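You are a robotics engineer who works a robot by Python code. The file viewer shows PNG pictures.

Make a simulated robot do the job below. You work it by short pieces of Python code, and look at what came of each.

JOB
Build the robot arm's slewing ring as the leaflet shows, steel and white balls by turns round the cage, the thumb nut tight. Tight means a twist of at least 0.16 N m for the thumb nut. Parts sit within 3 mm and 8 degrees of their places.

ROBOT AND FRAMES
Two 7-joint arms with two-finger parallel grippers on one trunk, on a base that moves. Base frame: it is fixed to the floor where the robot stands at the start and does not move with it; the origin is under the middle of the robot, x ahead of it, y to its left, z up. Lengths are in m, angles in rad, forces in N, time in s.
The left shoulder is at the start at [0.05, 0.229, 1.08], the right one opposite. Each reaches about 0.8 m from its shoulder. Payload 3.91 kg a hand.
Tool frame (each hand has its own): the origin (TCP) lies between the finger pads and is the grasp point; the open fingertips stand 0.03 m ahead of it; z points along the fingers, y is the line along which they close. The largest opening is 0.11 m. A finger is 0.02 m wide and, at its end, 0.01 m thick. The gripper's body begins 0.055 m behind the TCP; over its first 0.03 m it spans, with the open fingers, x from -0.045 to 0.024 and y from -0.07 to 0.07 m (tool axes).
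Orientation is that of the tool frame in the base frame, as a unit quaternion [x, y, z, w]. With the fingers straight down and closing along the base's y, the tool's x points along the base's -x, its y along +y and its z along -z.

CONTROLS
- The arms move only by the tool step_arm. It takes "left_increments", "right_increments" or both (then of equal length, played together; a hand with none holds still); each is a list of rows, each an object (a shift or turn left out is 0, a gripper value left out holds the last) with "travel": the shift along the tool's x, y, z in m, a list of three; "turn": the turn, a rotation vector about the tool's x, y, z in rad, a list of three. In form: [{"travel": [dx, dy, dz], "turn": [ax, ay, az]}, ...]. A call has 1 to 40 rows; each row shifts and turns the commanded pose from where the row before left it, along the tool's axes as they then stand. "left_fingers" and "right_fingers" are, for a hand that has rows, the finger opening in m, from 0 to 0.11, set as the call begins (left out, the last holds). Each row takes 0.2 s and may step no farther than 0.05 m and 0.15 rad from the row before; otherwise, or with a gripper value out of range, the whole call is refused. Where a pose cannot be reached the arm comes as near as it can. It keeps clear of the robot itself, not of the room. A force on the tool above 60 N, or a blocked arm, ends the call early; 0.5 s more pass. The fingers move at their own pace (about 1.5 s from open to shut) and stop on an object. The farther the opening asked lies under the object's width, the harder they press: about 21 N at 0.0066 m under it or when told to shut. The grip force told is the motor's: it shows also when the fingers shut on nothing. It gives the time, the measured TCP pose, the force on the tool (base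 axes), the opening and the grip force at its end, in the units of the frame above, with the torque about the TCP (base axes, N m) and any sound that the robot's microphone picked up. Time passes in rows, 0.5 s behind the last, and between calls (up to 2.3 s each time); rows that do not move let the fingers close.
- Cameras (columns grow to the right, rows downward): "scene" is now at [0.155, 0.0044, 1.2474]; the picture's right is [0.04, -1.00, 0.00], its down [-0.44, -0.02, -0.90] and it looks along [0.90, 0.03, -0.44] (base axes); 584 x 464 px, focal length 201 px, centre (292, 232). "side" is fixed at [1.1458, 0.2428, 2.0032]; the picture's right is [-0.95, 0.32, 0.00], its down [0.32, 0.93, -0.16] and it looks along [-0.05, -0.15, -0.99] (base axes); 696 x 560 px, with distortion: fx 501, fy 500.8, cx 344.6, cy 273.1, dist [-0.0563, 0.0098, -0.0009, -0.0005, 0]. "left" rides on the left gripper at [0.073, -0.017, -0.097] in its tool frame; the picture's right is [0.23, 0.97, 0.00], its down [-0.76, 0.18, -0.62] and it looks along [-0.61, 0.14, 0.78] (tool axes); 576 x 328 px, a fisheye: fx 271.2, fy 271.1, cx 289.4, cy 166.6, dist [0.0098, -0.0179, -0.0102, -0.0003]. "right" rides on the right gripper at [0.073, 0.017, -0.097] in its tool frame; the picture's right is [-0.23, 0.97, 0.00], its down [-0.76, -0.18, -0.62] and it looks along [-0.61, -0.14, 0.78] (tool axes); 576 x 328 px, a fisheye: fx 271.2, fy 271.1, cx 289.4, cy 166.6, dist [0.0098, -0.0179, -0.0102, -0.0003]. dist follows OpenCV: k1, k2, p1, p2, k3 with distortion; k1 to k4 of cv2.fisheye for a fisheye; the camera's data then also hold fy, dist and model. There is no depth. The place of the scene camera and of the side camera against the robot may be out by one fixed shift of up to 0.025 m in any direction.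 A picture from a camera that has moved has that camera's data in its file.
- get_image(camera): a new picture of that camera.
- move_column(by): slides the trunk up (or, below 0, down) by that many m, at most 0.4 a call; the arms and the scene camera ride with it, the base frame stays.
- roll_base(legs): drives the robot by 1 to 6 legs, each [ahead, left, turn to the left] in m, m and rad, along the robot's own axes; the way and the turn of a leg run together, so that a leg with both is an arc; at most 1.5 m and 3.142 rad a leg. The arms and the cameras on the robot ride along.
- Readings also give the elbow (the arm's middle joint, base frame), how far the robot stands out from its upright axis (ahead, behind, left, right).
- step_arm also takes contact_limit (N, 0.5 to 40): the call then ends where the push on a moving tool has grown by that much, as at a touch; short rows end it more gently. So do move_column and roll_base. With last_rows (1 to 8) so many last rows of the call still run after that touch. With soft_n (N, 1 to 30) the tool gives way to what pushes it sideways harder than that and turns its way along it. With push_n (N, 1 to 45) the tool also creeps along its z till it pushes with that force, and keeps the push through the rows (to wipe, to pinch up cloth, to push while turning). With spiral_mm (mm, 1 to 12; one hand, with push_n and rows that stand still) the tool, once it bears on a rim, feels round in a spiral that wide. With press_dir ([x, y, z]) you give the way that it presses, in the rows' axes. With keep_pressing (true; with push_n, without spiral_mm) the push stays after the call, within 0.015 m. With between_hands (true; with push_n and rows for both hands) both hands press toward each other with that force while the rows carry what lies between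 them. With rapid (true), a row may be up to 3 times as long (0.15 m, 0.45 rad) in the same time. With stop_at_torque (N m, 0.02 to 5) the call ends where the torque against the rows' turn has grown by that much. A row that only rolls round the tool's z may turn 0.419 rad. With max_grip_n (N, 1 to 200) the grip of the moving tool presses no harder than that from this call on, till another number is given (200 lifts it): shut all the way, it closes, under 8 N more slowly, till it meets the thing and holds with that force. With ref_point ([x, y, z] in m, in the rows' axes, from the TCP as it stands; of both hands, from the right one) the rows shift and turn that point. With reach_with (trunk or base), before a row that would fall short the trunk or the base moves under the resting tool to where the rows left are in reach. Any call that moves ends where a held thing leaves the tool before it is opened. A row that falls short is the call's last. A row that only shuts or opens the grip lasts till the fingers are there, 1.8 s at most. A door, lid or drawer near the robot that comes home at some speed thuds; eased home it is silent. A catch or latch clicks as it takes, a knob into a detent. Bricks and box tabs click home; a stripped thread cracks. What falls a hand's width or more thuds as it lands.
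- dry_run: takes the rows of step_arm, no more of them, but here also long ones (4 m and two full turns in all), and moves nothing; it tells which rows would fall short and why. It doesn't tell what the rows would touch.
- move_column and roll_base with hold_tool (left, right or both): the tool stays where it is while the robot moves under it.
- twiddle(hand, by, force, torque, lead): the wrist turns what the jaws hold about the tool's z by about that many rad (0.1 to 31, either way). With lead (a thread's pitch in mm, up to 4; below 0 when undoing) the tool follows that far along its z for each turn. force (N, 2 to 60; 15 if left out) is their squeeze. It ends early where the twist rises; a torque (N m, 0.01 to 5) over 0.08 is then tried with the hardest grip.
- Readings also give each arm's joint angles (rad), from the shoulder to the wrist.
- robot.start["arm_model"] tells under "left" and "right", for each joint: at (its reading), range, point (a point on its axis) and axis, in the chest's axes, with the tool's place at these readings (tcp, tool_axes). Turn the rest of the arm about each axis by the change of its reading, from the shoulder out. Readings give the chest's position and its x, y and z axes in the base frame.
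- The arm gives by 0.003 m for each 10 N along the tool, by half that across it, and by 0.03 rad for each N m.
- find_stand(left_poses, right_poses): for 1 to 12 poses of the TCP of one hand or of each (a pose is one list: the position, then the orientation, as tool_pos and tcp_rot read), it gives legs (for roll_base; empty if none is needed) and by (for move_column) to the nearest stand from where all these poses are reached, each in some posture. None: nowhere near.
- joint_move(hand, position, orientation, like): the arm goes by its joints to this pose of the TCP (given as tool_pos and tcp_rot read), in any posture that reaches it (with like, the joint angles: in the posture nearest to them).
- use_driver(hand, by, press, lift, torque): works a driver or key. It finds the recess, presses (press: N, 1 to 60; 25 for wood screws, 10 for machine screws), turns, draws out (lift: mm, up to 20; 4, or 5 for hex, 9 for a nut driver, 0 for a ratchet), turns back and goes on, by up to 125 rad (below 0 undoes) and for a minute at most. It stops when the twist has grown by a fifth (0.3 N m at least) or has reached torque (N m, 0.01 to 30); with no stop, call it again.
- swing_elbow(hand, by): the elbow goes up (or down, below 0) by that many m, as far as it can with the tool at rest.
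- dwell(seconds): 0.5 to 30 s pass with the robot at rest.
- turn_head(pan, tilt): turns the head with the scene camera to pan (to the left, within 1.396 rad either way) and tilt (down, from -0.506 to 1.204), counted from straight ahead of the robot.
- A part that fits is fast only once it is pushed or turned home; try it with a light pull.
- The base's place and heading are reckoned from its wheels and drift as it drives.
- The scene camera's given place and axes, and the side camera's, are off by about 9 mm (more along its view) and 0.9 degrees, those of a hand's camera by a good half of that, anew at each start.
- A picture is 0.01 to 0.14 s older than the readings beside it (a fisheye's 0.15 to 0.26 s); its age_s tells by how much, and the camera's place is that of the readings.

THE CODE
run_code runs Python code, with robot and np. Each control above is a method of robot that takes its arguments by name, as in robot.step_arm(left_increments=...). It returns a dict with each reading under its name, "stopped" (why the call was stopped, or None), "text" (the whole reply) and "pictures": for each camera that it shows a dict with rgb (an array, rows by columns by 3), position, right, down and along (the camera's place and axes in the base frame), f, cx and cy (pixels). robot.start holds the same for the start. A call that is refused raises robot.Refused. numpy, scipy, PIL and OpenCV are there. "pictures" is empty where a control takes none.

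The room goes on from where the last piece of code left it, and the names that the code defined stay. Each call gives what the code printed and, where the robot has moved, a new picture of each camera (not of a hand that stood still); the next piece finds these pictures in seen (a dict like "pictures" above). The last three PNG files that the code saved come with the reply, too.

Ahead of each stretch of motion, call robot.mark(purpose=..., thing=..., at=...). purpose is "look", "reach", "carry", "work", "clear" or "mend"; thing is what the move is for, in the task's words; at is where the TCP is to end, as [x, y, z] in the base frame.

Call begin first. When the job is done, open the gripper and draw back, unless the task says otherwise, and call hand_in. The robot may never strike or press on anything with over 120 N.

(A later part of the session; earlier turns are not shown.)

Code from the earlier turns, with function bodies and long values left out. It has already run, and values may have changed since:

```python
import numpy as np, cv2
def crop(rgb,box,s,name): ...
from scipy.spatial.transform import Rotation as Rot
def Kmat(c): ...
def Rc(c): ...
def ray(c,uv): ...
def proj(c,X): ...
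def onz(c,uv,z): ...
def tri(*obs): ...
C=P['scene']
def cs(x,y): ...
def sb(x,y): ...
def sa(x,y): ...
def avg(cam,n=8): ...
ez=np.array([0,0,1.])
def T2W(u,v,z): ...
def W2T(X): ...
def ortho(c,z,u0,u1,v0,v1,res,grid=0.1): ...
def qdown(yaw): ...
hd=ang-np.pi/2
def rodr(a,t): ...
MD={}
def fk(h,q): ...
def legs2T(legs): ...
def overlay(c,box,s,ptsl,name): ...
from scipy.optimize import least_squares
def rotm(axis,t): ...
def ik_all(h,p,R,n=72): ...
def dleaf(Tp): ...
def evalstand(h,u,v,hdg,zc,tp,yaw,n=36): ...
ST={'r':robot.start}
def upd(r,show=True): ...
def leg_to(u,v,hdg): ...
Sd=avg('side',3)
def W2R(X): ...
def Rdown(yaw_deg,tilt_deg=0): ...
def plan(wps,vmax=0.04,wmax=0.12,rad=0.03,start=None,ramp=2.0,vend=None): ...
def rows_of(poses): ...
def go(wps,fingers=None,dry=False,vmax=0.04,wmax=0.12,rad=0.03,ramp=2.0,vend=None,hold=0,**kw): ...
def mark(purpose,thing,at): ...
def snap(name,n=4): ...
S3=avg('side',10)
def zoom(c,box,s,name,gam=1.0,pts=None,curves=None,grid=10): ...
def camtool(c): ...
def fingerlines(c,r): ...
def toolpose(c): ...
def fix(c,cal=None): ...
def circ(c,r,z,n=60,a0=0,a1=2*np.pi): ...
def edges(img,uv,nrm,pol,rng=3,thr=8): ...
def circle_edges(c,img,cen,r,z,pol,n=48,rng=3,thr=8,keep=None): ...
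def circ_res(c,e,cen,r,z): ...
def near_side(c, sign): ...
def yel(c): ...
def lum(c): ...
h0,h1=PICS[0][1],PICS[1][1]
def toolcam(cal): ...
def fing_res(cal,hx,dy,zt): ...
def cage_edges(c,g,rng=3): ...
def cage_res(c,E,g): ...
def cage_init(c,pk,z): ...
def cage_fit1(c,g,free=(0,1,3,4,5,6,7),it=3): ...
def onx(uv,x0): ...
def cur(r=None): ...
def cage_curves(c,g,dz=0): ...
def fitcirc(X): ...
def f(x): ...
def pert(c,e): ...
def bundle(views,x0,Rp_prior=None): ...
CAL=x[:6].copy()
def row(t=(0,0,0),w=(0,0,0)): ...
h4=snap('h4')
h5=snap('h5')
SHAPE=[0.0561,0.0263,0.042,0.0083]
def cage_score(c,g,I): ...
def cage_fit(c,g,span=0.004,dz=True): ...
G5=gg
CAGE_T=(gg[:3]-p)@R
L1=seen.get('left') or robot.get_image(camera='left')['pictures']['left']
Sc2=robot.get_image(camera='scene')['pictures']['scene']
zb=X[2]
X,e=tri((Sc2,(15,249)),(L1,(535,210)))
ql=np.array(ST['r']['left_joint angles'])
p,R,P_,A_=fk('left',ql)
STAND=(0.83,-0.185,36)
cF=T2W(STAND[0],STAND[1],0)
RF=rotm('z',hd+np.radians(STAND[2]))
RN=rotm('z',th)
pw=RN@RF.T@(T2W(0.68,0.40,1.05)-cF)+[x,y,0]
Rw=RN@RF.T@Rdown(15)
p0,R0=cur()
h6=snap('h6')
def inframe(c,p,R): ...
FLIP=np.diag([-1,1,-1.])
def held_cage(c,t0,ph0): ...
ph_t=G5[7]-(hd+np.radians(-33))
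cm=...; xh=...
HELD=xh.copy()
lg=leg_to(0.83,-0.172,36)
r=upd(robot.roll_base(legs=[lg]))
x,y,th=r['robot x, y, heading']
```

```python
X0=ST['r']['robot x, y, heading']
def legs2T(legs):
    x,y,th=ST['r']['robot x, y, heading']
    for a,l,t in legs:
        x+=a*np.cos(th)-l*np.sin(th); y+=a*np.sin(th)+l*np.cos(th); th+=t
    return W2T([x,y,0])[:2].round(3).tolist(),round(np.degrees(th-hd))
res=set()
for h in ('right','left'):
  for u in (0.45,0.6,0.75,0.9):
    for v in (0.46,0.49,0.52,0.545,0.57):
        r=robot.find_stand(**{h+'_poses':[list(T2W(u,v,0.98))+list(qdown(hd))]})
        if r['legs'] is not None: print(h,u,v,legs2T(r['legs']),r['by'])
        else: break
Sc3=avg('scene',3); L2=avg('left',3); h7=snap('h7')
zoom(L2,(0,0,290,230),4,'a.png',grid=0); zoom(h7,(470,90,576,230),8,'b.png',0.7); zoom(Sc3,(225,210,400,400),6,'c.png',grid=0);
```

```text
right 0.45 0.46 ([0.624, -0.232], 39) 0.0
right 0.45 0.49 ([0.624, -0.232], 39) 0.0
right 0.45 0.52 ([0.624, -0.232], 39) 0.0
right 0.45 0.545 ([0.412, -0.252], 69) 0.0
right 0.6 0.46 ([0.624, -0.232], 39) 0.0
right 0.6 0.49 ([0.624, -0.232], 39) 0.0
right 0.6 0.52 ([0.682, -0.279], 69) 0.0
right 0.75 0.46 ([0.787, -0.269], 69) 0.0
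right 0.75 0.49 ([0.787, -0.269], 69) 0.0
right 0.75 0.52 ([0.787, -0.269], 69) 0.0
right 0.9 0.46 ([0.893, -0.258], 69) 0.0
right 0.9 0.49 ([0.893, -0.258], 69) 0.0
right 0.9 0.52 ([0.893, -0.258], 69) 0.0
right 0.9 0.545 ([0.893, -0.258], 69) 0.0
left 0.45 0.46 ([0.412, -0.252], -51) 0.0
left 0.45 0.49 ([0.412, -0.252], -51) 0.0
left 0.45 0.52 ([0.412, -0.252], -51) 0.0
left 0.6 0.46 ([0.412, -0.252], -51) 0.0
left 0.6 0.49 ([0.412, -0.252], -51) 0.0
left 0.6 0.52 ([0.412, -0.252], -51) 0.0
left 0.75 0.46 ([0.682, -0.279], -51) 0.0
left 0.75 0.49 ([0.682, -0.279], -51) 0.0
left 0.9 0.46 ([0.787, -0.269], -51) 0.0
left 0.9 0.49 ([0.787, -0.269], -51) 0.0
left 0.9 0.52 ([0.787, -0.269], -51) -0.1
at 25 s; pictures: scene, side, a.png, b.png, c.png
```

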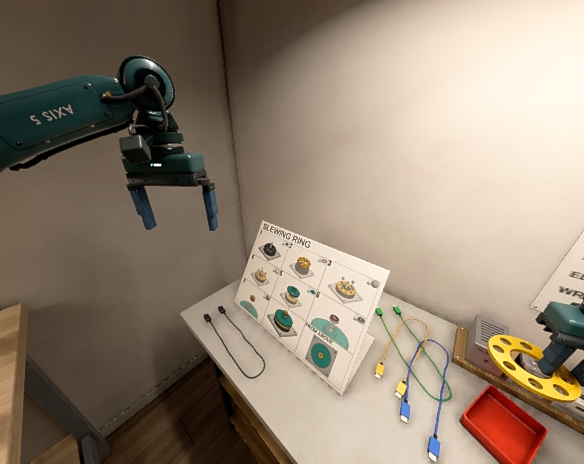

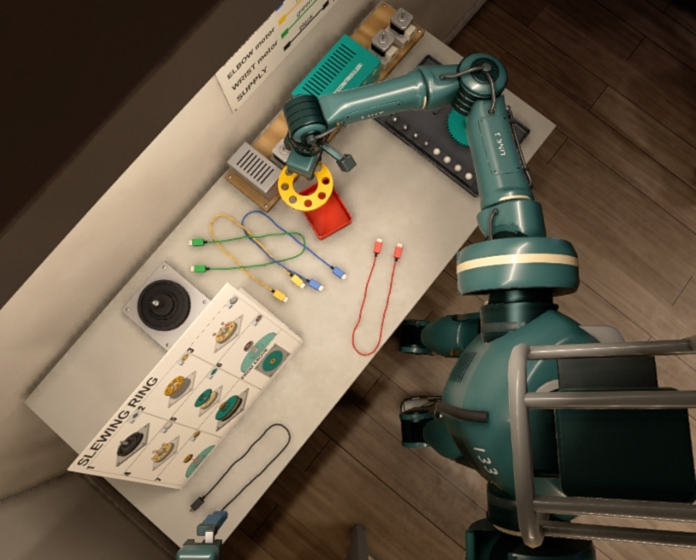

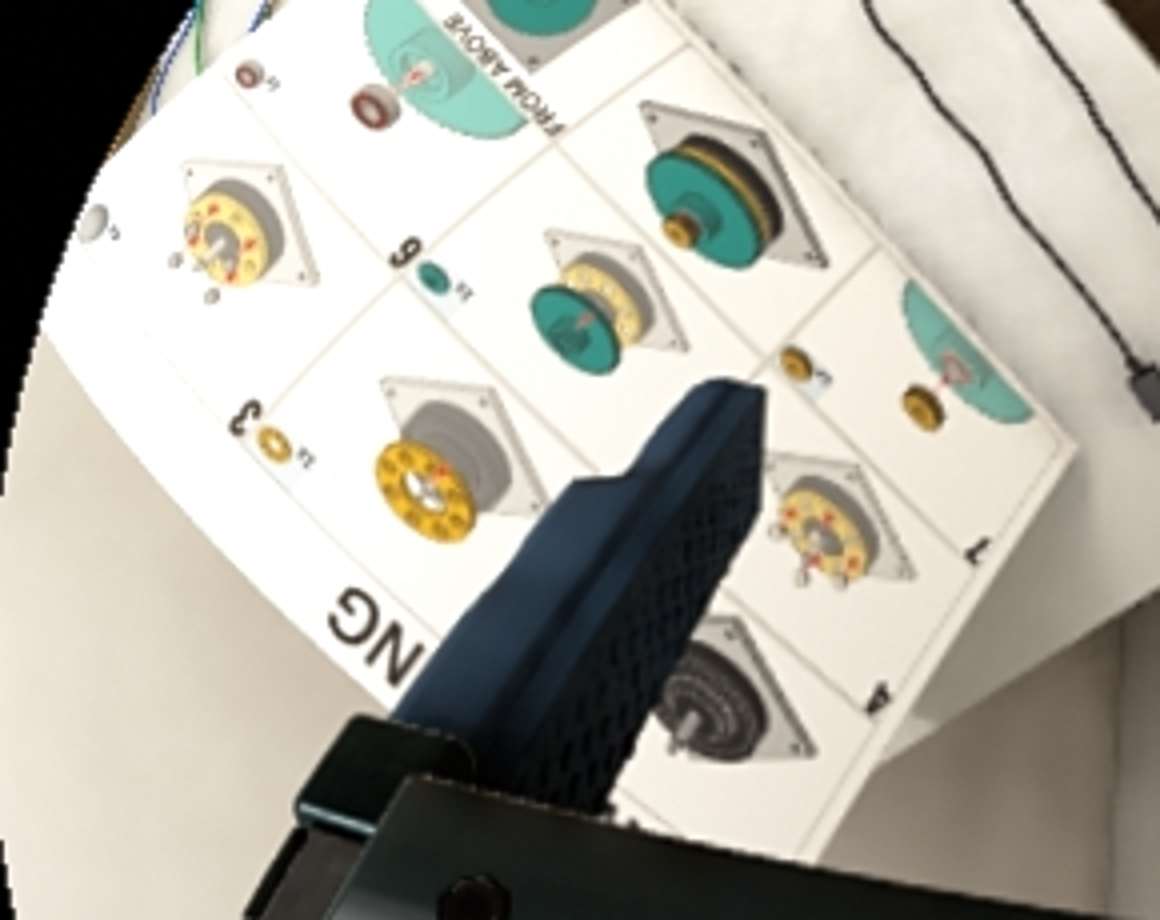

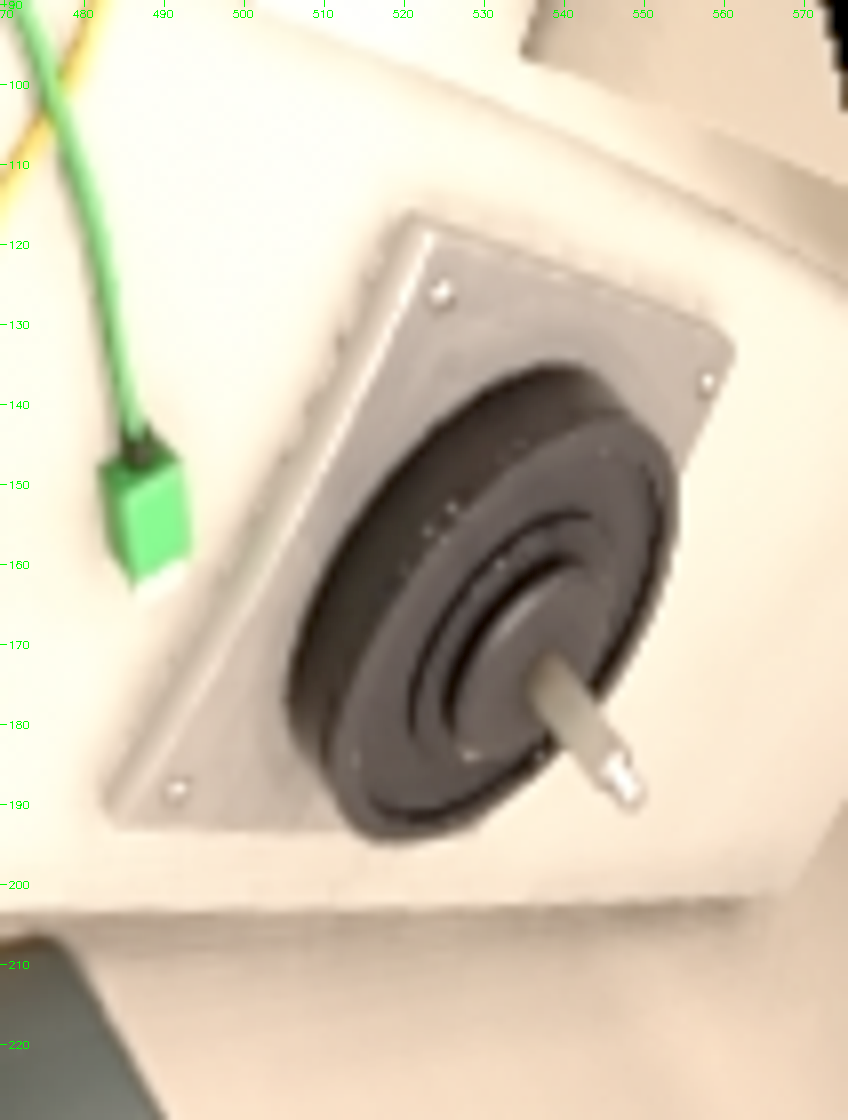

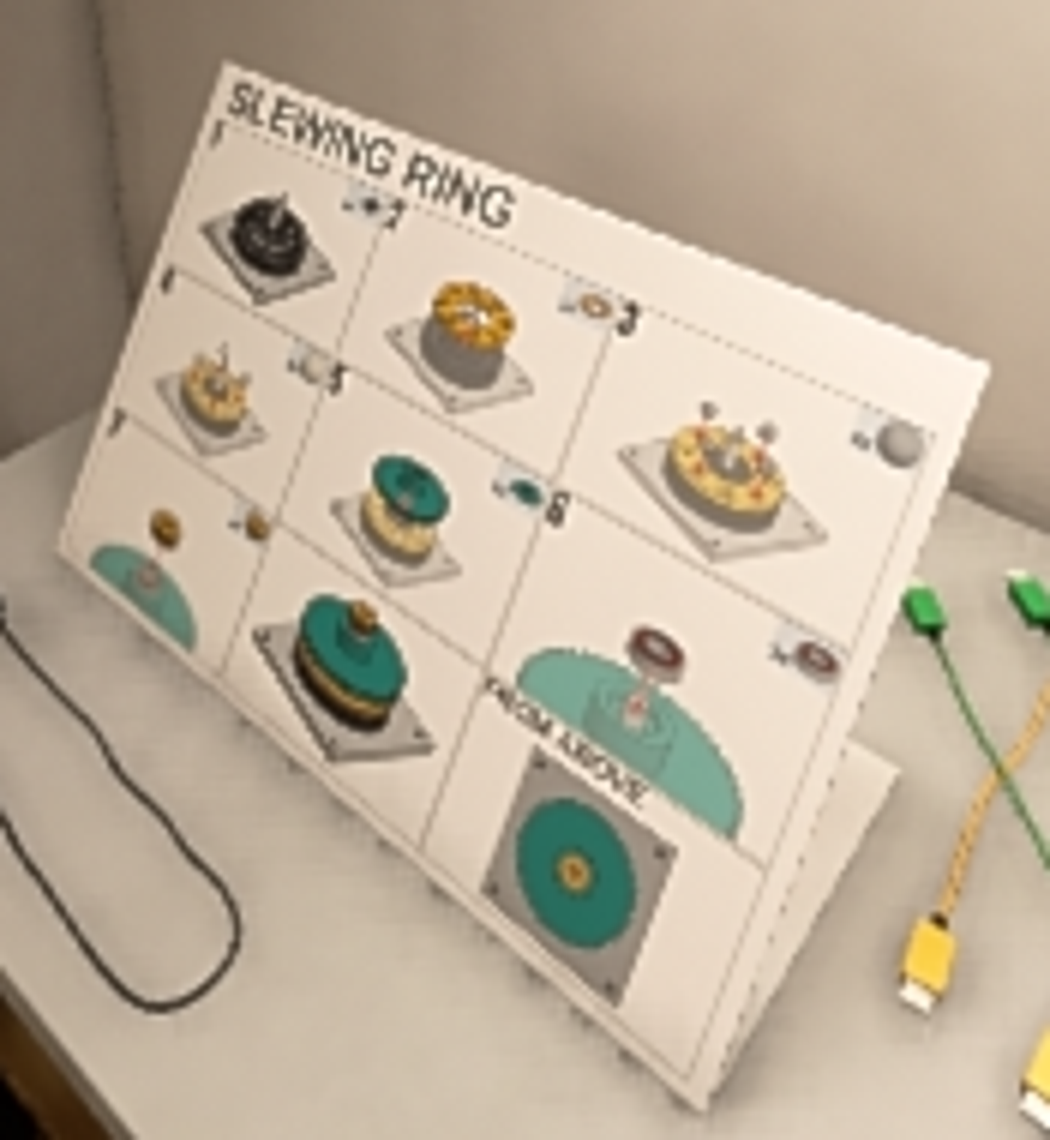

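```python
c7=fix(h7)
scr7=[(524.8,126),(557.9,137.3),(491.7,188.2)]
for z in (0.855,0.86,0.865,0.87):
    X=W2T(onz(c7,scr7,z)); print(z,X.round(4).tolist(),np.linalg.norm(X[0]-X[1]).round(4),np.linalg.norm(X[0]-X[2]).round(4),((X[1]+X[2])/2).round(4))
X=W2T(onz(S3,[sa(618,208),sa(469,380),sa(458,70),sa(309,238)],0.878)); print('side screws',X, np.linalg.norm(X[0]-X[1]),np.linalg.norm(X[0]-X[2]))
Sd2=avg('side',3); p,R=toolpose(h7); cgw=p+R@HELD[:3]; print('cage centre',W2T(cgw),'in side',W2T(onz(Sd2,(306.5,186),cgw[2]+0.012)))
```

```text
0.855 [[0.896, 0.3944, 0.855], [1.0323, 0.3944, 0.855], [0.8965, 0.5289, 0.855]] 0.1363 0.1346 [0.9644 0.4617 0.855 ]
0.86 [[0.8892, 0.3925, 0.86], [1.023, 0.3925, 0.86], [0.8897, 0.5247, 0.86]] 0.1339 0.1322 [0.9564 0.4586 0.86  ]
0.865 [[0.8823, 0.3905, 0.865], [1.0138, 0.3905, 0.865], [0.8828, 0.5204, 0.865]] 0.1315 0.1298 [0.9483 0.4555 0.865 ]
0.87 [[0.8755, 0.3886, 0.87], [1.0046, 0.3886, 0.87], [0.876, 0.5161, 0.87]] 0.1291 0.1275 [0.9403 0.4524 0.87  ]
side screws [[0.8652 0.3734 0.878 ]
 [0.9911 0.3738 0.878 ]
 [0.8648 0.4981 0.878 ]
 [0.9908 0.4989 0.878 ]] 0.12593078728517224 0.12476096086584304
cage centre [0.5454 0.3473 1.0265] in side [0.5445 0.3237 1.0385]
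at 25 s; pictures: none, as the robot has not moved
```

```python
LEAF=dict(u0=0.793,u1=1.205,b=np.array([0.158,0.874]),t=np.array([0.305,1.138]))
def evalR(u,v,hdg,zc,pw,R,n=48):
    c=T2W(u,v,zc); Rb=rotm('z',hd+hdg); res=[]
    for q,mg,Sh,E,W in ik_all('right',Rb.T@(pw-c),Rb.T@R,n):
        if q[5]<0: continue
        pp=np.vstack([np.linspace(Sh,E,12),np.linspace(E,W,24)])@Rb.T+c
        res.append((dleaf(W2T(pp)).min(),mg,q,W2T(Rb@E+c)))
    return res
for hdg in (45,52,60,68):
  for su in (0.655,0.68):
    a=np.radians(hdg); v=-0.236; u=su-0.05*np.sin(a)+0.229*np.cos(a)
    print('==',hdg,su,'stand u',round(u,3),'shoulder v',round(v+0.05*np.cos(a)+0.229*np.sin(a),3))
    for nm,tp,yaw,tl in (('post',(0.936,0.451,0.95),15,0),('near',(0.966,0.421,0.932),15,0),('far',(0.966,0.481,0.932),20,0),('farT',(0.958,0.468,0.932),20,-14),('s1',(0.25,0.328,0.905),-180,0),('w4',(0.25,0.103,0.905),-180,0),('gear',(0.14,0.178,0.915),-150,0),('nut',(0.115,0.09,0.895),-150,0)):
        r=evalR(u,v,a,1.238,T2W(*tp),Rdown(yaw,tl)); r=[x for x in r if x[2][2]<0]
        if not r: print('   ',nm,None); continue
        if tp[0]>0.5: b=max(r,key=lambda x:x[0]-10*max(0,0.3-x[1]))
        else: b=max(r,key=lambda x:x[1])
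        print('   ',nm,round(b[0],3),round(b[1],2),b[2].round(2),b[3].round(2))
```

```text
== 45 0.655 stand u 0.782 shoulder v -0.039
    post 0.073 0.36 [ 1.64  0.61 -2.21  0.84 -1.1   1.18 -2.5 ] [0.73 0.26 1.25]
    near 0.054 0.42 [ 1.6   0.57 -2.15  0.9  -1.18  1.16 -2.38] [0.74 0.26 1.23]
    far None
    farT 0.056 0.38 [ 1.62  0.63 -2.19  0.97 -1.36  0.94 -2.38] [0.72 0.27 1.24]
    s1 0.355 0.8 [-0.25  1.76 -1.53  0.92  0.28  0.86 -0.96] [0.44 0.19 1.28]
    w4 0.36 0.56 [-0.3   1.85 -2.01  1.61  1.22  0.77 -2.04] [0.45 0.18 1.31]
    gear 0.359 0.42 [-0.49  1.52 -2.15  0.83  1.24  1.17 -2.11] [0.42 0.16 1.22]
    nut 0.368 0.34 [-0.81  1.35 -1.98  0.82  1.45  1.22 -2.29] [0.4  0.12 1.19]
== 45 0.68 stand u 0.807 shoulder v -0.039
    post 0.079 0.31 [ 1.69  0.68 -2.26  0.95 -1.1   1.15 -2.49] [0.73 0.27 1.26]
    near 0.059 0.37 [ 1.64  0.65 -2.19  1.01 -1.19  1.13 -2.36] [0.74 0.27 1.24]
    far 0.03 0.24 [ 1.38  0.49 -1.63  0.43 -1.51  1.36 -2.76] [0.79 0.25 1.18]
    farT 0.061 0.33 [ 1.66  0.7  -2.23  1.06 -1.38  0.91 -2.36] [0.72 0.27 1.25]
    s1 0.338 0.71 [-0.31  1.68 -1.57  0.74  0.37  0.97 -1.  ] [0.46 0.18 1.25]
    w4 0.333 0.48 [-0.67  1.76 -1.79  1.49  1.33  0.93 -2.03] [0.48 0.19 1.27]
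    gear 0.351 0.35 [-0.66  1.37 -2.21  0.57  1.44  1.3  -2.01] [0.43 0.13 1.18]
    nut 0.361 0.36 [ 2.49  2.16 -0.1   0.53  2.5   1.53 -2.03] [0.41 0.06 1.11]
== 52 0.655 stand u 0.757 shoulder v -0.025
    post 0.079 0.4 [ 1.66  0.77 -2.17  0.95 -1.19  1.18 -2.42] [0.71 0.28 1.25]
    near 0.064 0.31 [ 1.66  0.7  -2.25  0.99 -1.14  1.11 -2.33] [0.74 0.28 1.25]
    far 0.029 0.28 [ 1.36  0.56 -1.54  0.42 -1.57  1.37 -2.72] [0.78 0.26 1.18]
    farT 0.061 0.43 [ 1.62  0.79 -2.13  1.06 -1.46  0.96 -2.3 ] [0.71 0.28 1.24]
    s1 0.326 0.68 [-0.47  1.74 -1.67  0.99  0.75  0.91 -1.2 ] [0.47 0.23 1.27]
    w4 0.327 0.52 [-0.63  1.7  -1.92  1.63  1.48  0.98 -2.15] [0.47 0.22 1.26]
    gear 0.343 0.34 [-0.64  1.4  -2.23  0.88  1.51  1.28 -2.18] [0.43 0.18 1.19]
    nut 0.351 0.34 [ 2.62  2.23 -0.05  0.84  2.42  1.62 -2.17] [0.42 0.1  1.08]
== 52 0.68 stand u 0.782 shoulder v -0.025
    post 0.084 0.34 [ 1.7   0.85 -2.22  1.04 -1.19  1.15 -2.41] [0.71 0.28 1.25]
    near 0.064 0.43 [ 1.64  0.81 -2.14  1.09 -1.27  1.14 -2.29] [0.73 0.28 1.24]
    far 0.059 0.31 [ 1.54  0.65 -2.15  0.63 -1.08  1.21 -2.69] [0.77 0.27 1.22]
    farT 0.065 0.38 [ 1.66  0.86 -2.18  1.14 -1.47  0.94 -2.28] [0.71 0.28 1.25]
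    s1 0.311 0.7 [-0.45  1.65 -1.78  0.83  0.81  1.01 -1.2 ] [0.49 0.22 1.24]
    w4 0.313 0.54 [-0.61  1.64 -1.99  1.51  1.47  1.04 -2.1 ] [0.48 0.22 1.24]
    gear 0.336 0.4 [ 2.57  2.12 -0.12  0.64  2.44  1.59 -1.95] [0.44 0.12 1.11]
    nut 0.35 0.22 [ 2.38  2.3  -0.09  0.57  2.64  1.57 -2.04] [0.41 0.06 1.1 ]
== 60 0.655 stand u 0.726 shoulder v -0.013
    post 0.083 0.43 [ 1.67  0.95 -2.14  1.03 -1.25  1.19 -2.36] [0.7  0.29 1.25]
    near 0.069 0.34 [ 1.67  0.87 -2.22  1.06 -1.21  1.12 -2.27] [0.73 0.29 1.25]
    far 0.062 0.33 [ 1.55  0.72 -2.23  0.6  -1.    1.2  -2.67] [0.77 0.28 1.22]
    farT 0.065 0.48 [ 1.61  0.96 -2.08  1.13 -1.54  0.99 -2.24] [0.7  0.29 1.23]
    s1 0.301 0.59 [-0.42  1.66 -1.98  1.05  1.06  1.   -1.35] [0.5  0.25 1.25]
    w4 0.305 0.21 [-0.35  1.55 -2.35  1.64  1.63  1.14 -2.19] [0.48 0.25 1.22]
    gear 0.331 0.33 [-0.83  1.26 -2.18  0.91  1.67  1.35 -2.22] [0.43 0.19 1.17]
    nut 0.344 0.26 [-0.86  1.04 -2.3   0.87  1.89  1.42 -2.34] [0.41 0.14 1.14]
== 60 0.68 stand u 0.751 shoulder v -0.013
    post 0.088 0.37 [ 1.72  1.02 -2.2   1.12 -1.26  1.17 -2.35] [0.7  0.3  1.25]
    near 0.067 0.48 [ 1.63  0.98 -2.09  1.16 -1.34  1.16 -2.23] [0.72 0.3  1.24]
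    far 0.068 0.39 [ 1.55  0.84 -2.11  0.75 -1.15  1.2  -2.61] [0.76 0.29 1.22]
    farT 0.068 0.43 [ 1.65  1.04 -2.14  1.21 -1.55  0.97 -2.23] [0.7  0.3  1.24]
    s1 0.345 0.28 [ 1.52  2.28 -2.26  0.9  -1.04  1.05 -0.5 ] [0.39 0.1  1.24]
    w4 0.292 0.46 [-0.69  1.48 -2.07  1.53  1.63  1.19 -2.14] [0.49 0.24 1.21]
    gear 0.329 0.27 [ 2.43  2.27 -0.08  0.69  2.59  1.64 -1.94] [0.44 0.12 1.1 ]
    nut 0.34 0.16 [-0.99  0.92 -2.27  0.6   1.94  1.41 -2.21] [0.41 0.11 1.14]
== 68 0.655 stand u 0.694 shoulder v -0.005
    post 0.085 0.47 [ 1.67  1.11 -2.1   1.08 -1.31  1.21 -2.31] [0.7  0.3  1.24]
    near 0.071 0.38 [ 1.67  1.03 -2.19  1.11 -1.26  1.13 -2.22] [0.72 0.3  1.24]
    far 0.068 0.37 [ 1.57  0.89 -2.2   0.68 -1.05  1.19 -2.62] [0.76 0.29 1.23]
    farT 0.073 0.32 [ 1.71  1.09 -2.25  1.17 -1.49  0.94 -2.2 ] [0.7  0.3  1.25]
    s1 0.275 0.52 [-0.63  1.54 -2.01  1.08  1.35  1.12 -1.44] [0.52 0.27 1.22]
    w4 0.286 0.26 [-0.54  1.37 -2.3   1.65  1.77  1.3  -2.19] [0.5  0.25 1.18]
    gear 0.323 0.27 [-0.88  1.1  -2.25  0.94  1.83  1.44 -2.23] [0.44 0.2  1.15]
    nut 0.339 0.2 [-0.95  0.91 -2.22  0.88  1.94  1.44 -2.35] [0.41 0.15 1.13]
== 68 0.68 stand u 0.719 shoulder v -0.005
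    post 0.089 0.39 [ 1.74  1.19 -2.18  1.16 -1.32  1.18 -2.31] [0.7  0.31 1.25]
    near 0.075 0.3 [ 1.74  1.1  -2.26  1.2  -1.28  1.1  -2.21] [0.72 0.3  1.25]
    far 0.079 0.31 [ 1.63  0.98 -2.26  0.82 -1.08  1.15 -2.59] [0.76 0.3  1.24]
    farT 0.07 0.48 [ 1.63  1.2  -2.08  1.25 -1.61  1.   -2.19] [0.69 0.31 1.24]
    s1 0.267 0.33 [-0.82  1.44 -1.9   0.94  1.39  1.19 -1.4 ] [0.52 0.26 1.2 ]
    w4 0.275 0.32 [-0.65  1.3  -2.24  1.54  1.78  1.34 -2.14] [0.51 0.24 1.17]
    gear 0.32 0.16 [-0.99  0.99 -2.24  0.71  1.9   1.45 -2.12] [0.44 0.17 1.15]
    nut 0.334 0.14 [-1.01  0.76 -2.37  0.62  2.11  1.47 -2.21] [0.41 0.11 1.13]
at 25 s; pictures: none, as the robot has not moved
```

```python
for zc in (1.238,1.28):
    a=np.radians(54); u,v=0.756,-0.238; print(zc)
    for nm,tp,yaw,tl in (('cage',(0.897,0.4615,0.921),15,0),('post',(0.936,0.451,0.95),15,0),('near',(0.966,0.421,0.932),15,0),('near2',(0.936,0.409,0.932),15,0),('far',(0.966,0.481,0.932),20,0),('farT',(0.963,0.476,0.932),25,-8),('s1',(0.25,0.328,0.905),-180,0),('w4',(0.25,0.103,0.905),-180,0),('gear',(0.14,0.178,0.915),-150,0),('nut',(0.115,0.09,0.895),-150,0)):
        r=evalR(u,v,a,zc,T2W(*tp),Rdown(yaw,tl),n=90); r=[x for x in r if x[2][2]<-1]
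        if not r: print('   ',nm,None); continue
        if tp[0]>0.5: b=max(r,key=lambda x:x[0]-10*max(0,0.3-x[1]))
        else: b=max(r,key=lambda x:x[1])
        print('   ',nm,round(b[0],3),round(b[1],2),b[2].round(2),b[3].round(2))
def legs_to(pts):
    x,y,th=ST['r']['robot x, y, heading']; out=[]
    for u,v,hdg in pts:
        tgt=T2W(u,v,0); d=(rotm('z',-th)@(tgt-[x,y,0]))[:2]; dth=hd+np.radians(hdg)-th
        k=1 if abs(dth)<1e-6 else (dth/2)/np.sin(dth/2); d=k*(rotm('z',-dth/2)[:2,:2]@d)
        out.append([float(d[0]),float(d[1]),float(dth)]); x,y,th=tgt[0],tgt[1],th+dth
    return out
lgs=legs_to([(0.756,-0.243,54)]); print(lgs)
r=upd(robot.roll_base(legs=lgs,hold_tool='right'))
x,y,th=r['robot x, y, heading']; print(W2T([x,y,0]),np.degrees(th-hd), r['stands out'])
```

```text
1.238
    cage 0.075 0.32 [ 1.65  0.9  -2.25  1.01 -1.17  1.09 -2.47] [0.69 0.29 1.24]
    post 0.082 0.37 [ 1.68  0.83 -2.19  0.98 -1.19  1.17 -2.41] [0.71 0.28 1.25]
    near 0.064 0.36 [ 1.65  0.77 -2.2   1.03 -1.2   1.12 -2.31] [0.73 0.28 1.25]
    near2 0.063 0.39 [ 1.68  0.9  -2.17  1.21 -1.3   1.12 -2.23] [0.69 0.29 1.25]
    far 0.046 0.3 [ 1.47  0.63 -1.97  0.51 -1.2   1.27 -2.7 ] [0.77 0.26 1.2 ]
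    farT 0.068 0.34 [ 1.63  0.75 -2.23  0.88 -1.19  1.01 -2.58] [0.74 0.28 1.24]
    s1 0.318 0.74 [-0.41  1.7  -1.81  0.96  0.83  0.95 -1.23] [0.48 0.23 1.26]
    w4 0.322 0.38 [-0.39  1.66 -2.19  1.6   1.49  1.01 -2.14] [0.47 0.22 1.25]
    gear 0.34 0.35 [-0.81  1.34 -2.1   0.82  1.54  1.3  -2.16] [0.43 0.18 1.18]
    nut 0.351 0.29 [-0.86  1.14 -2.2   0.78  1.75  1.35 -2.3 ] [0.41 0.13 1.15]
1.28
    cage 0.079 0.38 [ 1.52  0.86 -2.19  0.92 -1.16  1.04 -2.51] [0.7  0.28 1.26]
    post 0.091 0.33 [ 1.59  0.78 -2.24  0.91 -1.12  1.08 -2.45] [0.73 0.28 1.27]
    near 0.071 0.32 [ 1.57  0.71 -2.25  0.95 -1.13  1.04 -2.35] [0.75 0.28 1.27]
    near2 0.07 0.34 [ 1.6   0.84 -2.22  1.14 -1.25  1.02 -2.26] [0.71 0.28 1.27]
    far 0.04 0.2 [ 1.28  0.52 -1.51  0.27 -1.56  1.3  -2.8 ] [0.8  0.24 1.2 ]
    farT 0.073 0.38 [ 1.51  0.71 -2.19  0.78 -1.18  0.96 -2.62] [0.75 0.27 1.25]
    s1 0.379 0.33 [ 1.84  2.22 -2.24  0.85 -1.39  1.13 -0.41] [0.38 0.09 1.22]
    w4 0.379 0.02 [ 1.23  2.54 -2.53  1.52 -0.87  0.52 -0.65] [ 0.36 -0.02  1.35]
    gear 0.358 0.41 [-0.74  1.25 -2.14  0.71  1.54  1.24 -2.1 ] [0.42 0.16 1.2 ]
    nut 0.371 0.31 [-0.84  1.05 -2.19  0.64  1.75  1.28 -2.23] [0.4  0.11 1.18]
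[[0.08878118611443725, 0.09935355016135423, 0.25518682992022673]]
t 28.2 stopped None | tcp [0.5111 0.3628 1.0474] F [-0.6, 0.2, -1.2] T [-0.02, 0.01, 0.03] w 0.0299 21.0
   q [0.871, 2.232, -1.365, 1.768, -1.213, 1.148, -3.011] elbow [0.41  0.107 1.353] chest z 1.2399 {'stops so far': 1}
[ 0.7537 -0.239   0.    ] 54.390365890675824 [0.548, 0.295, 0.463, 0.694]
at 28 s; pictures: scene, right, left, side
```

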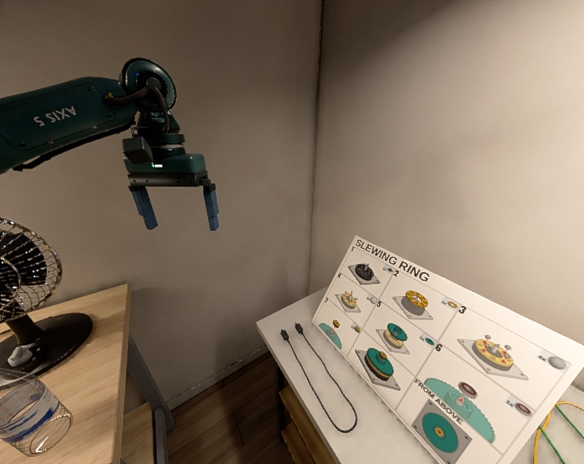

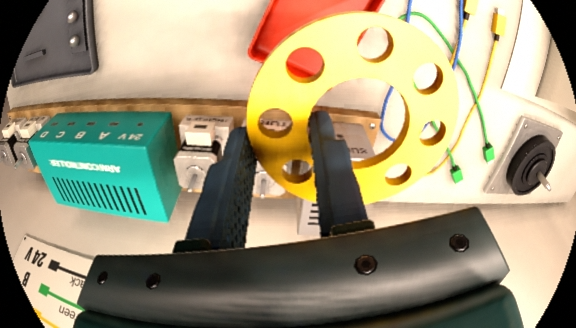

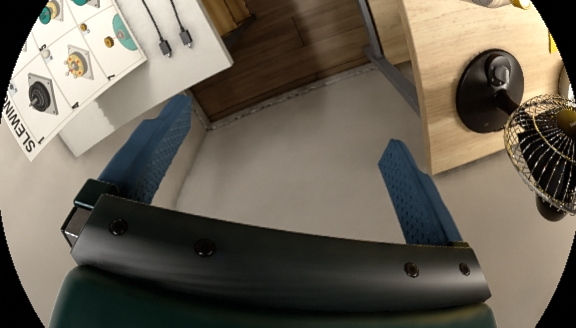

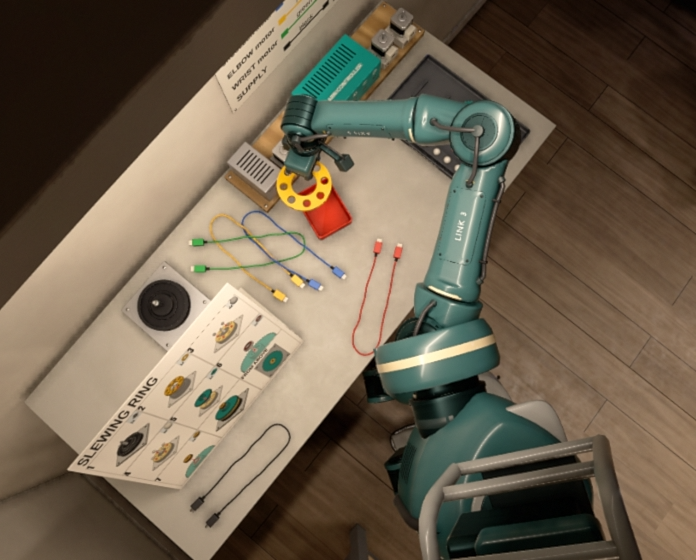

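```python
def chest():
    r=ST['r']; A=np.array(r['chest axes']).T; U,_,V=np.linalg.svd(A); return np.array(r['chest position']),U@V
def fkw(q):
    c,A=chest(); p,R,P_,A_=fk('right',q); return c+A@p,A@R,P_@A.T+c,A_@A.T
def jac(q):
    p,R,P_,A_=fkw(q); return np.vstack([np.cross(A_,p-P_).T,A_.T]),p,R
def simik(q,poses,sub=4):
    q=np.array(q,float); out=[]
    for (pa,Ra),(pb,Rb) in zip(poses[:-1],poses[1:]):
        rv=Rot.from_matrix(Rb@Ra.T).as_rotvec()
        for k in range(1,sub+1):
            pt=pa+(pb-pa)*k/sub; Rt=Rot.from_rotvec(rv*k/sub).as_matrix()@Ra
            for it in range(2):
                J,p,R=jac(q); e=np.r_[pt-p,Rot.from_matrix(Rt@R.T).as_rotvec()]
                q+=J.T@np.linalg.solve(J@J.T+1e-6*np.eye(6),e)
        out.append(q.copy())
    return np.array(out)
def clear(q):
    p,R,P_,A_=fkw(q); pp=np.vstack([np.linspace(P_[1],P_[3],12),np.linspace(P_[3],P_[5],24)])
    box=[(x_,y_,z_) for x_ in (-0.045,0,0.024) for y_ in (-0.07,-0.035,0,0.035,0.07) for z_ in (-0.055,-0.085,-0.11)]+[(x_,y_,z_) for x_ in (0.06,0.095) for y_ in (0,0.04) for z_ in (-0.08,-0.125)]
    Hh=W2T(p+np.array(box)@R.T)
    return dleaf(W2T(pp)).min(),dleaf(Hh).min(),Hh[:,1].max()
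def qnow(): return np.array(ST['r']['right_joint angles'])
wp=[(T2W(0.74,0.435,1.02),Rdown(10))]
poses=plan(wp,0.03,0.1,0.03,None,3); qs=simik(qnow(),poses); print('min-norm',qs[-1].round(2),W2T(fkw(qs[-1])[2][3]))
mark('carry','cage',T2W(0.897,0.46,0.922))
go(wp,vmax=0.03,wmax=0.1,ramp=3,hold=1); print(clear(qnow()))
```

```text
min-norm [ 0.78  1.53 -0.84  1.53 -1.6   1.51 -2.37] [0.5097 0.2427 1.2288]
t 30.6 stopped None | tcp [0.7394 0.4376 1.0198] F [0.1, -0.5, -0.1] T [-0.03, 0.01, 0.02] w 0.0299 20.9
   q [0.744, 1.517, -0.796, 1.522, -1.604, 1.52, -2.384] elbow [0.511 0.244 1.225] chest z 1.2399 {"right joints allow a turn about the tool's z of": [5.236, -0.524], 'stops so far': 1}
   rows 12 err mm [ 0.7 -1.1 -0.4] rot [0.0022 0.0025 0.0056]
(np.float64(0.15352281736993356), np.float64(0.04345676249663446), np.float64(0.49312790194419626))
at 31 s; pictures: scene, right, side
```

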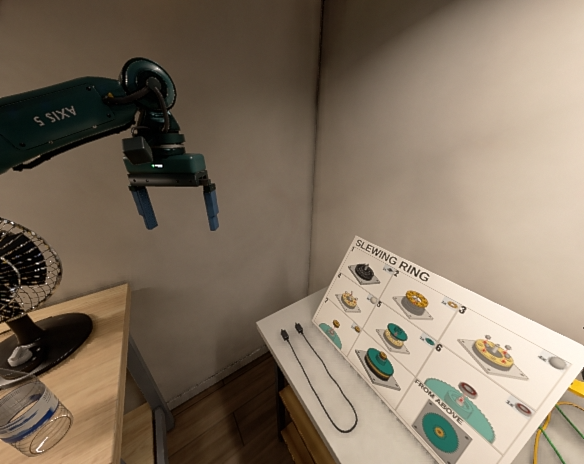

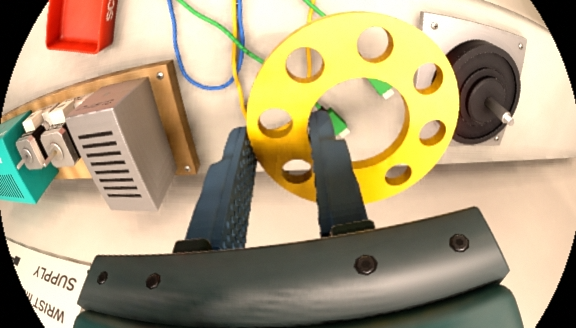

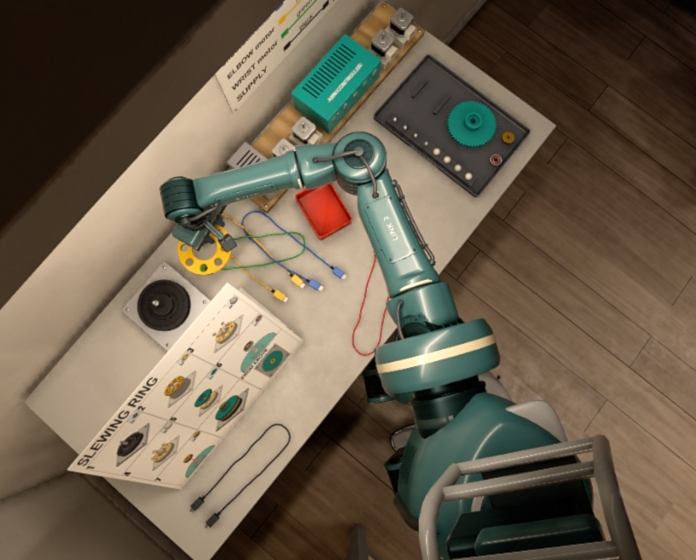

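```python
h8=snap('h8'); c8=fix(h8)
zoom(h8,(410,0,540,160),7,'a.png',0.6)
def selfmotion(q,dphi,n=10):
    q=np.array(q,float); p0,R0=fkw(q)[:2]
    for i in range(n):
        J,p,R=jac(q); nv=np.linalg.svd(J)[2][-1]
        E0=fkw(q)[2][3]; dE=(fkw(q+1e-4*nv)[2][3]-E0)/1e-4
        P_=fkw(q)[2]; ax=P_[5]-P_[1]; ax/=np.linalg.norm(ax); rr=E0-P_[1]; rr-=ax*(rr@ax)
        rate=dE@np.cross(ax,rr)/(rr@rr)
        q+=nv*dphi/n/rate
        for it in range(2):
            J,p,R=jac(q); q+=np.linalg.pinv(J)@np.r_[p0-p,Rot.from_matrix(R0@R.T).as_rotvec()]
    return q
def mg(q): return np.minimum(q-MD['right']['rng'][:,0],MD['right']['rng'][:,1]-q).min()
wp=[(T2W(0.897,0.462,1.0),Rdown(15)),(T2W(0.897,0.462,0.921),Rdown(15))]
poses=plan(wp,0.03,0.1,0.02,None,3)
for dphi in (0,0.2,0.4,0.6,0.8,1.0,-0.3,-0.5,-0.7):
    q=selfmotion(qnow(),dphi) if dphi else qnow(); qs=simik(q,poses); cl=np.array([clear(x) for x in qs])
    print(dphi,q.round(2),W2T(fkw(q)[2][3]).round(3),'->',qs[-1].round(2),W2T(fkw(qs[-1])[2][3]).round(2),cl.min(0)[:2].round(3),cl[-1].round(3))
```

```text
0 [ 0.74  1.52 -0.8   1.52 -1.6   1.52 -2.38] [0.511 0.243 1.227] -> [ 0.96  0.91 -0.87  1.   -1.98  1.52 -2.48] [0.67 0.27 1.13] [0.053 0.036] [0.053 0.093 0.524]
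0.2 [ 0.21  1.38 -0.1   1.52 -1.76  1.67 -2.4 ] [0.515 0.24  1.184] -> [ 0.83  0.8  -0.53  1.   -2.23  1.64 -2.55] [0.68 0.25 1.1 ] [0.044 0.036] [0.049 0.093 0.524]
0.4 [ 0.2   1.22  0.07  1.52 -1.94  1.83 -2.45] [0.529 0.235 1.141] -> [ 0.8   0.77 -0.44  1.   -2.3   1.67 -2.58] [0.69 0.25 1.09] [0.041 0.036] [0.047 0.093 0.524]
0.6 [ 0.26  1.06  0.2   1.52 -2.14  1.98 -2.53] [0.553 0.228 1.101] -> [ 0.77  0.71 -0.31  1.   -2.41  1.72 -2.62] [0.7  0.24 1.08] [0.037 0.036] [0.043 0.093 0.524]
0.8 [ 0.32  0.93  0.29  1.52 -2.31  2.09 -2.62] [0.579 0.223 1.075] -> [ 0.75  0.66 -0.18  1.   -2.53  1.76 -2.67] [0.71 0.23 1.07] [0.03  0.036] [0.037 0.093 0.524]
1.0 [ 0.37  0.83  0.37  1.52 -2.48  2.16 -2.71] [0.604 0.217 1.056] -> [ 0.74  0.59 -0.06  1.   -2.66  1.79 -2.73] [0.72 0.22 1.06] [0.023 0.036] [0.03  0.093 0.524]
-0.3 [ 2.75  1.37 -3.04  1.52 -1.36  1.29 -2.4 ] [0.523 0.246 1.29 ] -> [ 1.77  0.82 -2.58  1.   -0.89  0.98 -2.56] [0.72 0.28 1.27] [0.082 0.036] [0.082 0.093 0.524]
-0.5 [ 2.76  1.22 -3.22  1.52 -1.18  1.13 -2.46] [0.544 0.245 1.331] -> [ 1.8   0.79 -2.66  1.   -0.81  0.95 -2.59] [0.72 0.28 1.27] [0.084 0.036] [0.084 0.093 0.524]
-0.7 [ 2.71  1.07 -3.33  1.52 -0.99  1.   -2.54] [0.57  0.243 1.363] -> [ 1.82  0.75 -2.76  1.   -0.71  0.92 -2.63] [0.73 0.28 1.28] [0.085 0.036] [0.085 0.093 0.524]
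at 31 s; pictures: a.png
```

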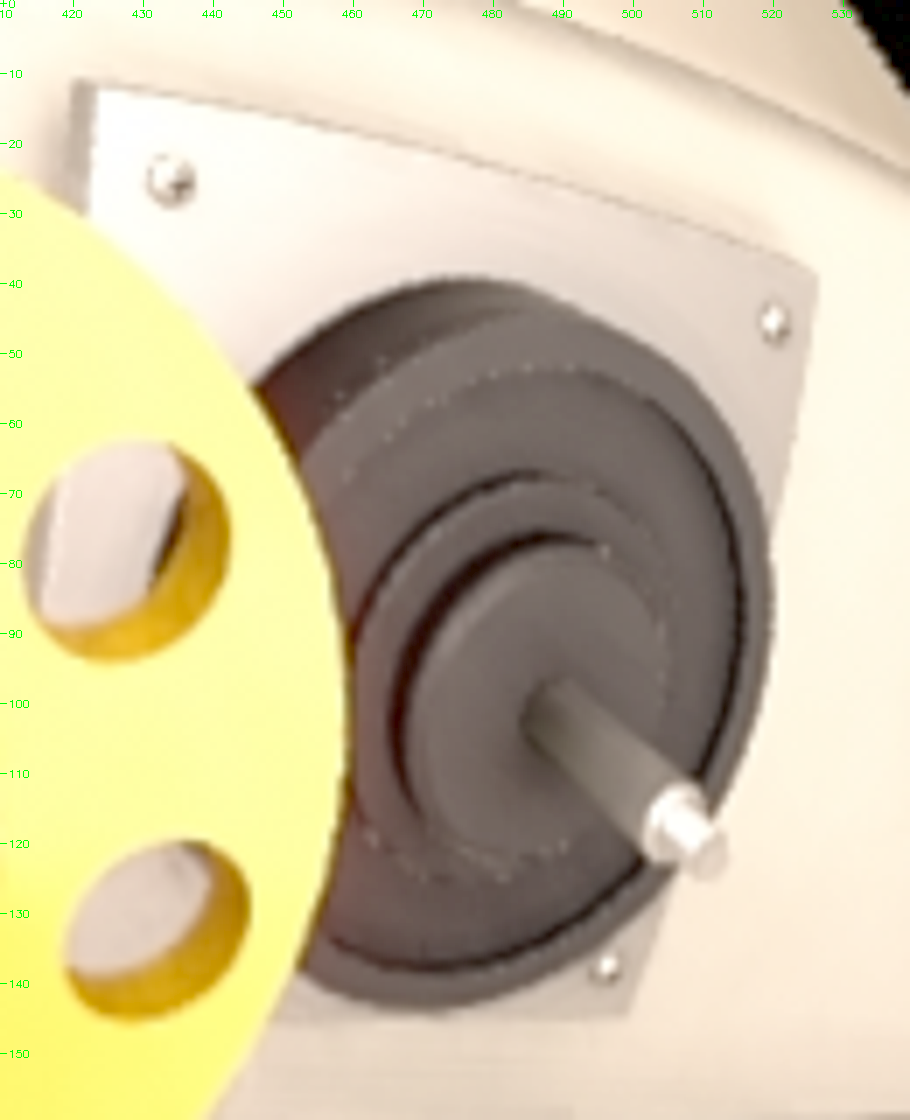

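```python
scr8=[(434,25.5),(520,45.2),(496.3,137.7)]
for z in (0.86,0.865,0.87,0.875):
    X=W2T(onz(c8,scr8,z)); print(z,np.linalg.norm(X[0]-X[1]).round(4),np.linalg.norm(X[1]-X[2]).round(4),((X[0]+X[2])/2).round(4), np.degrees(np.arctan2(*(X[1]-X[0])[[1,0]])).round(1))
for a,b in (((524.8,126),(434,25.5)),((557.9,137.3),(520,45.2)),((549,189.3),(510.5,122)),((537.3,174),(487.5,100.8))):
    X,e=tri((c7,a),(c8,b)); print(W2T(X),e)
rim=[(455,62.5),(468,50.5),(485,43.7),(503,50),(515,64),(520,86),(517,106),(497,134.5),(470,144),(455,140)]
for z in (0.88,0.885,0.89,0.895):
    X=onz(c8,rim,z); cen,r_=fitcirc(X); print('rim',z,W2T([*cen,0]),r_,np.std(np.linalg.norm(X[:,:2]-cen,axis=1)))
print('table back edge',W2T(onz(c8,[(420,163),(500,161),(560,158),(215,172)],0.858)))
```

```text
0.86 0.1314 0.1326 [0.9532 0.4571 0.86  ] -0.7
0.865 0.1287 0.13 [0.9491 0.4552 0.865 ] -0.7
0.87 0.1261 0.1273 [0.945  0.4533 0.87  ] -0.7
0.875 0.1235 0.1247 [0.9409 0.4514 0.875 ] -0.7
[0.8853 0.3913 0.8629] [np.float64(0.0), np.float64(0.0)]
[1.0106 0.3895 0.8669] [np.float64(0.0003), np.float64(0.0003)]
[0.9485 0.4556 0.9377] [np.float64(0.0002), np.float64(0.0002)]
[0.9443 0.454  0.8994] [np.float64(0.001), np.float64(0.001)]
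rim 0.88 [0.9555 0.4584 0.    ] 0.06140853442134844 0.0008234178196513026
rim 0.885 [0.9511 0.4563 0.    ] 0.060086223082111194 0.0008056871454034244
rim 0.89 [0.9466 0.4542 0.    ] 0.0587639117428494 0.0007879564711556252
rim 0.895 [0.9421 0.4521 0.    ] 0.05744160040360346 0.0007702257969077055
table back edge [[0.9049 0.5629 0.858 ]
 [1.0502 0.5646 0.858 ]
 [1.2415 0.5633 0.858 ]
 [0.6455 0.5658 0.858 ]]
at 31 s; pictures: none, as the robot has not moved
```

```python
LEAF=dict(u0=0.803,u1=1.215,b=np.array([0.16,0.872]),t=np.array([0.307,1.136]))
BC=T2W(0.946,0.454,0)
def ikw(p,R,n=180):
    c,A=chest(); return [x[0] for x in ik_all('right',A.T@(p-c),A.T@R,n) if x[0][5]>0]
def ik_q3(p,R,q3,q1=None):
    s=[q for q in ikw(p,R,720) if q1 is None or abs(q[0]-q1)<0.9]; return min(s,key=lambda q:abs(q[2]-q3))
def jpath(qa,qb,n=12,show=True):
    out=[]
    for t in np.linspace(0,1,n+1):
        q=qa+(qb-qa)*t; p,R=fkw(q)[:2]; cl=clear(q); out.append(np.r_[W2T(p),np.degrees(np.arccos(-R[2,2])),cl])
    if show: print(np.array(out).round(3))
    return np.array(out)
Rp_=Rdown(16); ph_=BC-Rp_@np.r_[HELD[:2],0]
for q3 in (-1.7,-1.9,-2.1):
    qb=ik_q3(ph_+ez*0.985,Rp_,q3,1.6); print(qb.round(2)); jpath(qnow(),qb,8)
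    qs=simik(qb,plan([(ph_+ez*0.92,Rp_)],0.02,start=(ph_+ez*0.985,Rp_))); print('down',qs[-1].round(2),np.round(clear(qs[-1]),3))
```

```text
[ 1.51  0.99 -1.7   1.03 -1.5   1.4  -2.44]
[[0.741 0.436 1.02  0.274 0.159 0.05  0.493]
 [0.759 0.436 1.    2.989 0.148 0.043 0.498]
 [0.779 0.436 0.984 5.029 0.137 0.043 0.501]
 [0.801 0.437 0.972 6.304 0.126 0.05  0.505]
 [0.824 0.438 0.964 6.763 0.115 0.056 0.508]
 [0.846 0.441 0.962 6.373 0.104 0.059 0.512]
 [0.868 0.447 0.964 5.116 0.096 0.061 0.516]
 [0.888 0.455 0.971 2.988 0.091 0.062 0.522]
 [0.907 0.465 0.985 0.008 0.093 0.062 0.528]]
down [ 1.38  0.94 -1.72  0.94 -1.48  1.26 -2.47] [0.062 0.093 0.528]
[ 1.61  0.98 -1.9   1.03 -1.4   1.34 -2.45]
[[0.741 0.436 1.02  0.274 0.159 0.05  0.493]
 [0.761 0.433 0.997 3.707 0.146 0.041 0.496]
 [0.783 0.431 0.978 6.277 0.134 0.042 0.498]
 [0.806 0.429 0.965 7.878 0.122 0.049 0.5  ]
 [0.83  0.43  0.957 8.447 0.11  0.054 0.503]
 [0.852 0.433 0.954 7.947 0.1   0.057 0.507]
 [0.873 0.439 0.957 6.364 0.093 0.06  0.512]
 [0.891 0.45  0.968 3.706 0.092 0.061 0.519]
 [0.907 0.465 0.985 0.008 0.099 0.062 0.528]]
down [ 1.47  0.92 -1.9   0.94 -1.37  1.21 -2.48] [0.066 0.093 0.528]
[ 1.72  0.95 -2.1   1.03 -1.28  1.27 -2.46]
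[[ 0.741  0.436  1.02   0.274  0.159  0.05   0.493]
 [ 0.763  0.43   0.993  4.554  0.144  0.04   0.494]
 [ 0.788  0.424  0.972  7.752  0.129  0.041  0.495]
 [ 0.813  0.42   0.957  9.735  0.116  0.047  0.495]
 [ 0.837  0.419  0.948 10.431  0.104  0.052  0.497]
 [ 0.86   0.422  0.946  9.797  0.094  0.055  0.5  ]
 [ 0.879  0.431  0.95   7.827  0.089  0.057  0.506]
 [ 0.895  0.445  0.963  4.545  0.092  0.059  0.516]
 [ 0.907  0.465  0.985  0.007  0.105  0.062  0.528]]
down [ 1.56  0.9  -2.09  0.94 -1.24  1.15 -2.5 ] [0.07  0.093 0.528]
at 31 s; pictures: none, as the robot has not moved
```

```python
wp=[(T2W(0.82,0.462,0.99),Rp_),(ph_+ez*0.985,Rp_),(ph_+ez*0.921,Rp_)]
poses=plan(wp,0.03,0.1,0.02,None,3)
for dphi in (-0.03,-0.06,-0.09,-0.12,-0.15,-0.2):
    q=selfmotion(qnow(),dphi,30); qs=simik(q,poses); cl=np.array([clear(x) for x in qs])
    print(dphi,q.round(2),(fkw(q)[2][3]-fkw(qnow())[2][3])[2].round(3),'->',qs[-1].round(2),W2T(fkw(qs[-1])[2][3]).round(2),cl.min(0)[:2].round(3),round(min(mg(x) for x in qs),2))
```

```text
-0.03 [ 1.09  1.53 -1.17  1.52 -1.58  1.5  -2.38] 0.006 -> [ 1.13  0.92 -1.21  0.94 -1.79  1.42 -2.48] [0.68 0.27 1.16] [0.054 0.042] 0.45
-0.06 [ 1.58  1.53 -1.68  1.52 -1.56  1.48 -2.38] 0.012 -> [ 1.38  0.94 -1.71  0.94 -1.49  1.27 -2.47] [0.69 0.28 1.2 ] [0.063 0.042] 0.53
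-0.09 [ 2.04  1.52 -2.15  1.52 -1.54  1.46 -2.38] 0.017 -> [ 1.58  0.89 -2.14  0.94 -1.21  1.13 -2.51] [0.7  0.28 1.23] [0.071 0.042] 0.38
-0.12 [ 2.33  1.51 -2.46  1.52 -1.52  1.44 -2.38] 0.023 -> [ 1.67  0.84 -2.35  0.94 -1.05  1.07 -2.54] [0.71 0.28 1.25] [0.076 0.042] 0.08
-0.15 [ 2.49  1.49 -2.66  1.52 -1.5   1.41 -2.39] 0.03 -> [ 1.71  0.82 -2.45  0.94 -0.97  1.04 -2.56] [0.72 0.28 1.25] [0.078 0.042] -0.1
-0.2 [ 2.64  1.46 -2.84  1.52 -1.46  1.38 -2.39] 0.04 -> [ 1.73  0.8  -2.51  0.94 -0.91  1.02 -2.58] [0.72 0.28 1.26] [0.079 0.042] -0.27
at 31 s; pictures: none, as the robot has not moved
```

```python
for tp in ((0.78,0.46,1.005),(0.80,0.462,1.0)):
    qb=ik_q3(T2W(*tp),Rp_,-2.15,1.9); print(qb.round(2)); jpath(qnow(),qb,6)
    qs=simik(qb,plan(wp[1:],0.03,0.1,0.02,(T2W(*tp),Rp_),3)); print('end',qs[-1].round(2),np.round(clear(qs[-1]),3))
```

```text
[ 1.91  1.35 -2.15  1.35 -1.44  1.35 -2.5 ]
[[0.741 0.436 1.02  0.274 0.159 0.05  0.493]
 [0.752 0.434 1.007 2.066 0.151 0.044 0.495]
 [0.763 0.433 0.998 3.176 0.145 0.041 0.498]
 [0.773 0.435 0.994 3.515 0.141 0.039 0.502]
 [0.78  0.44  0.993 3.07  0.14  0.041 0.507]
 [0.783 0.448 0.997 1.872 0.143 0.045 0.514]
 [0.78  0.46  1.005 0.008 0.15  0.052 0.522]]
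end [ 1.57  0.9  -2.11  0.94 -1.23  1.14 -2.5 ] [0.07  0.093 0.528]
[ 1.88  1.28 -2.15  1.31 -1.41  1.32 -2.49]
[[0.741 0.436 1.02  0.274 0.159 0.05  0.493]
 [0.756 0.432 1.003 2.711 0.148 0.042 0.495]
 [0.771 0.431 0.991 4.236 0.14  0.038 0.497]
 [0.785 0.432 0.985 4.729 0.133 0.038 0.501]
 [0.796 0.437 0.984 4.159 0.131 0.042 0.506]
 [0.801 0.447 0.989 2.554 0.133 0.047 0.514]
 [0.8   0.462 1.    0.007 0.142 0.054 0.524]]
end [ 1.57  0.9  -2.11  0.94 -1.23  1.14 -2.5 ] [0.07  0.093 0.528]
at 31 s; pictures: none, as the robot has not moved
```

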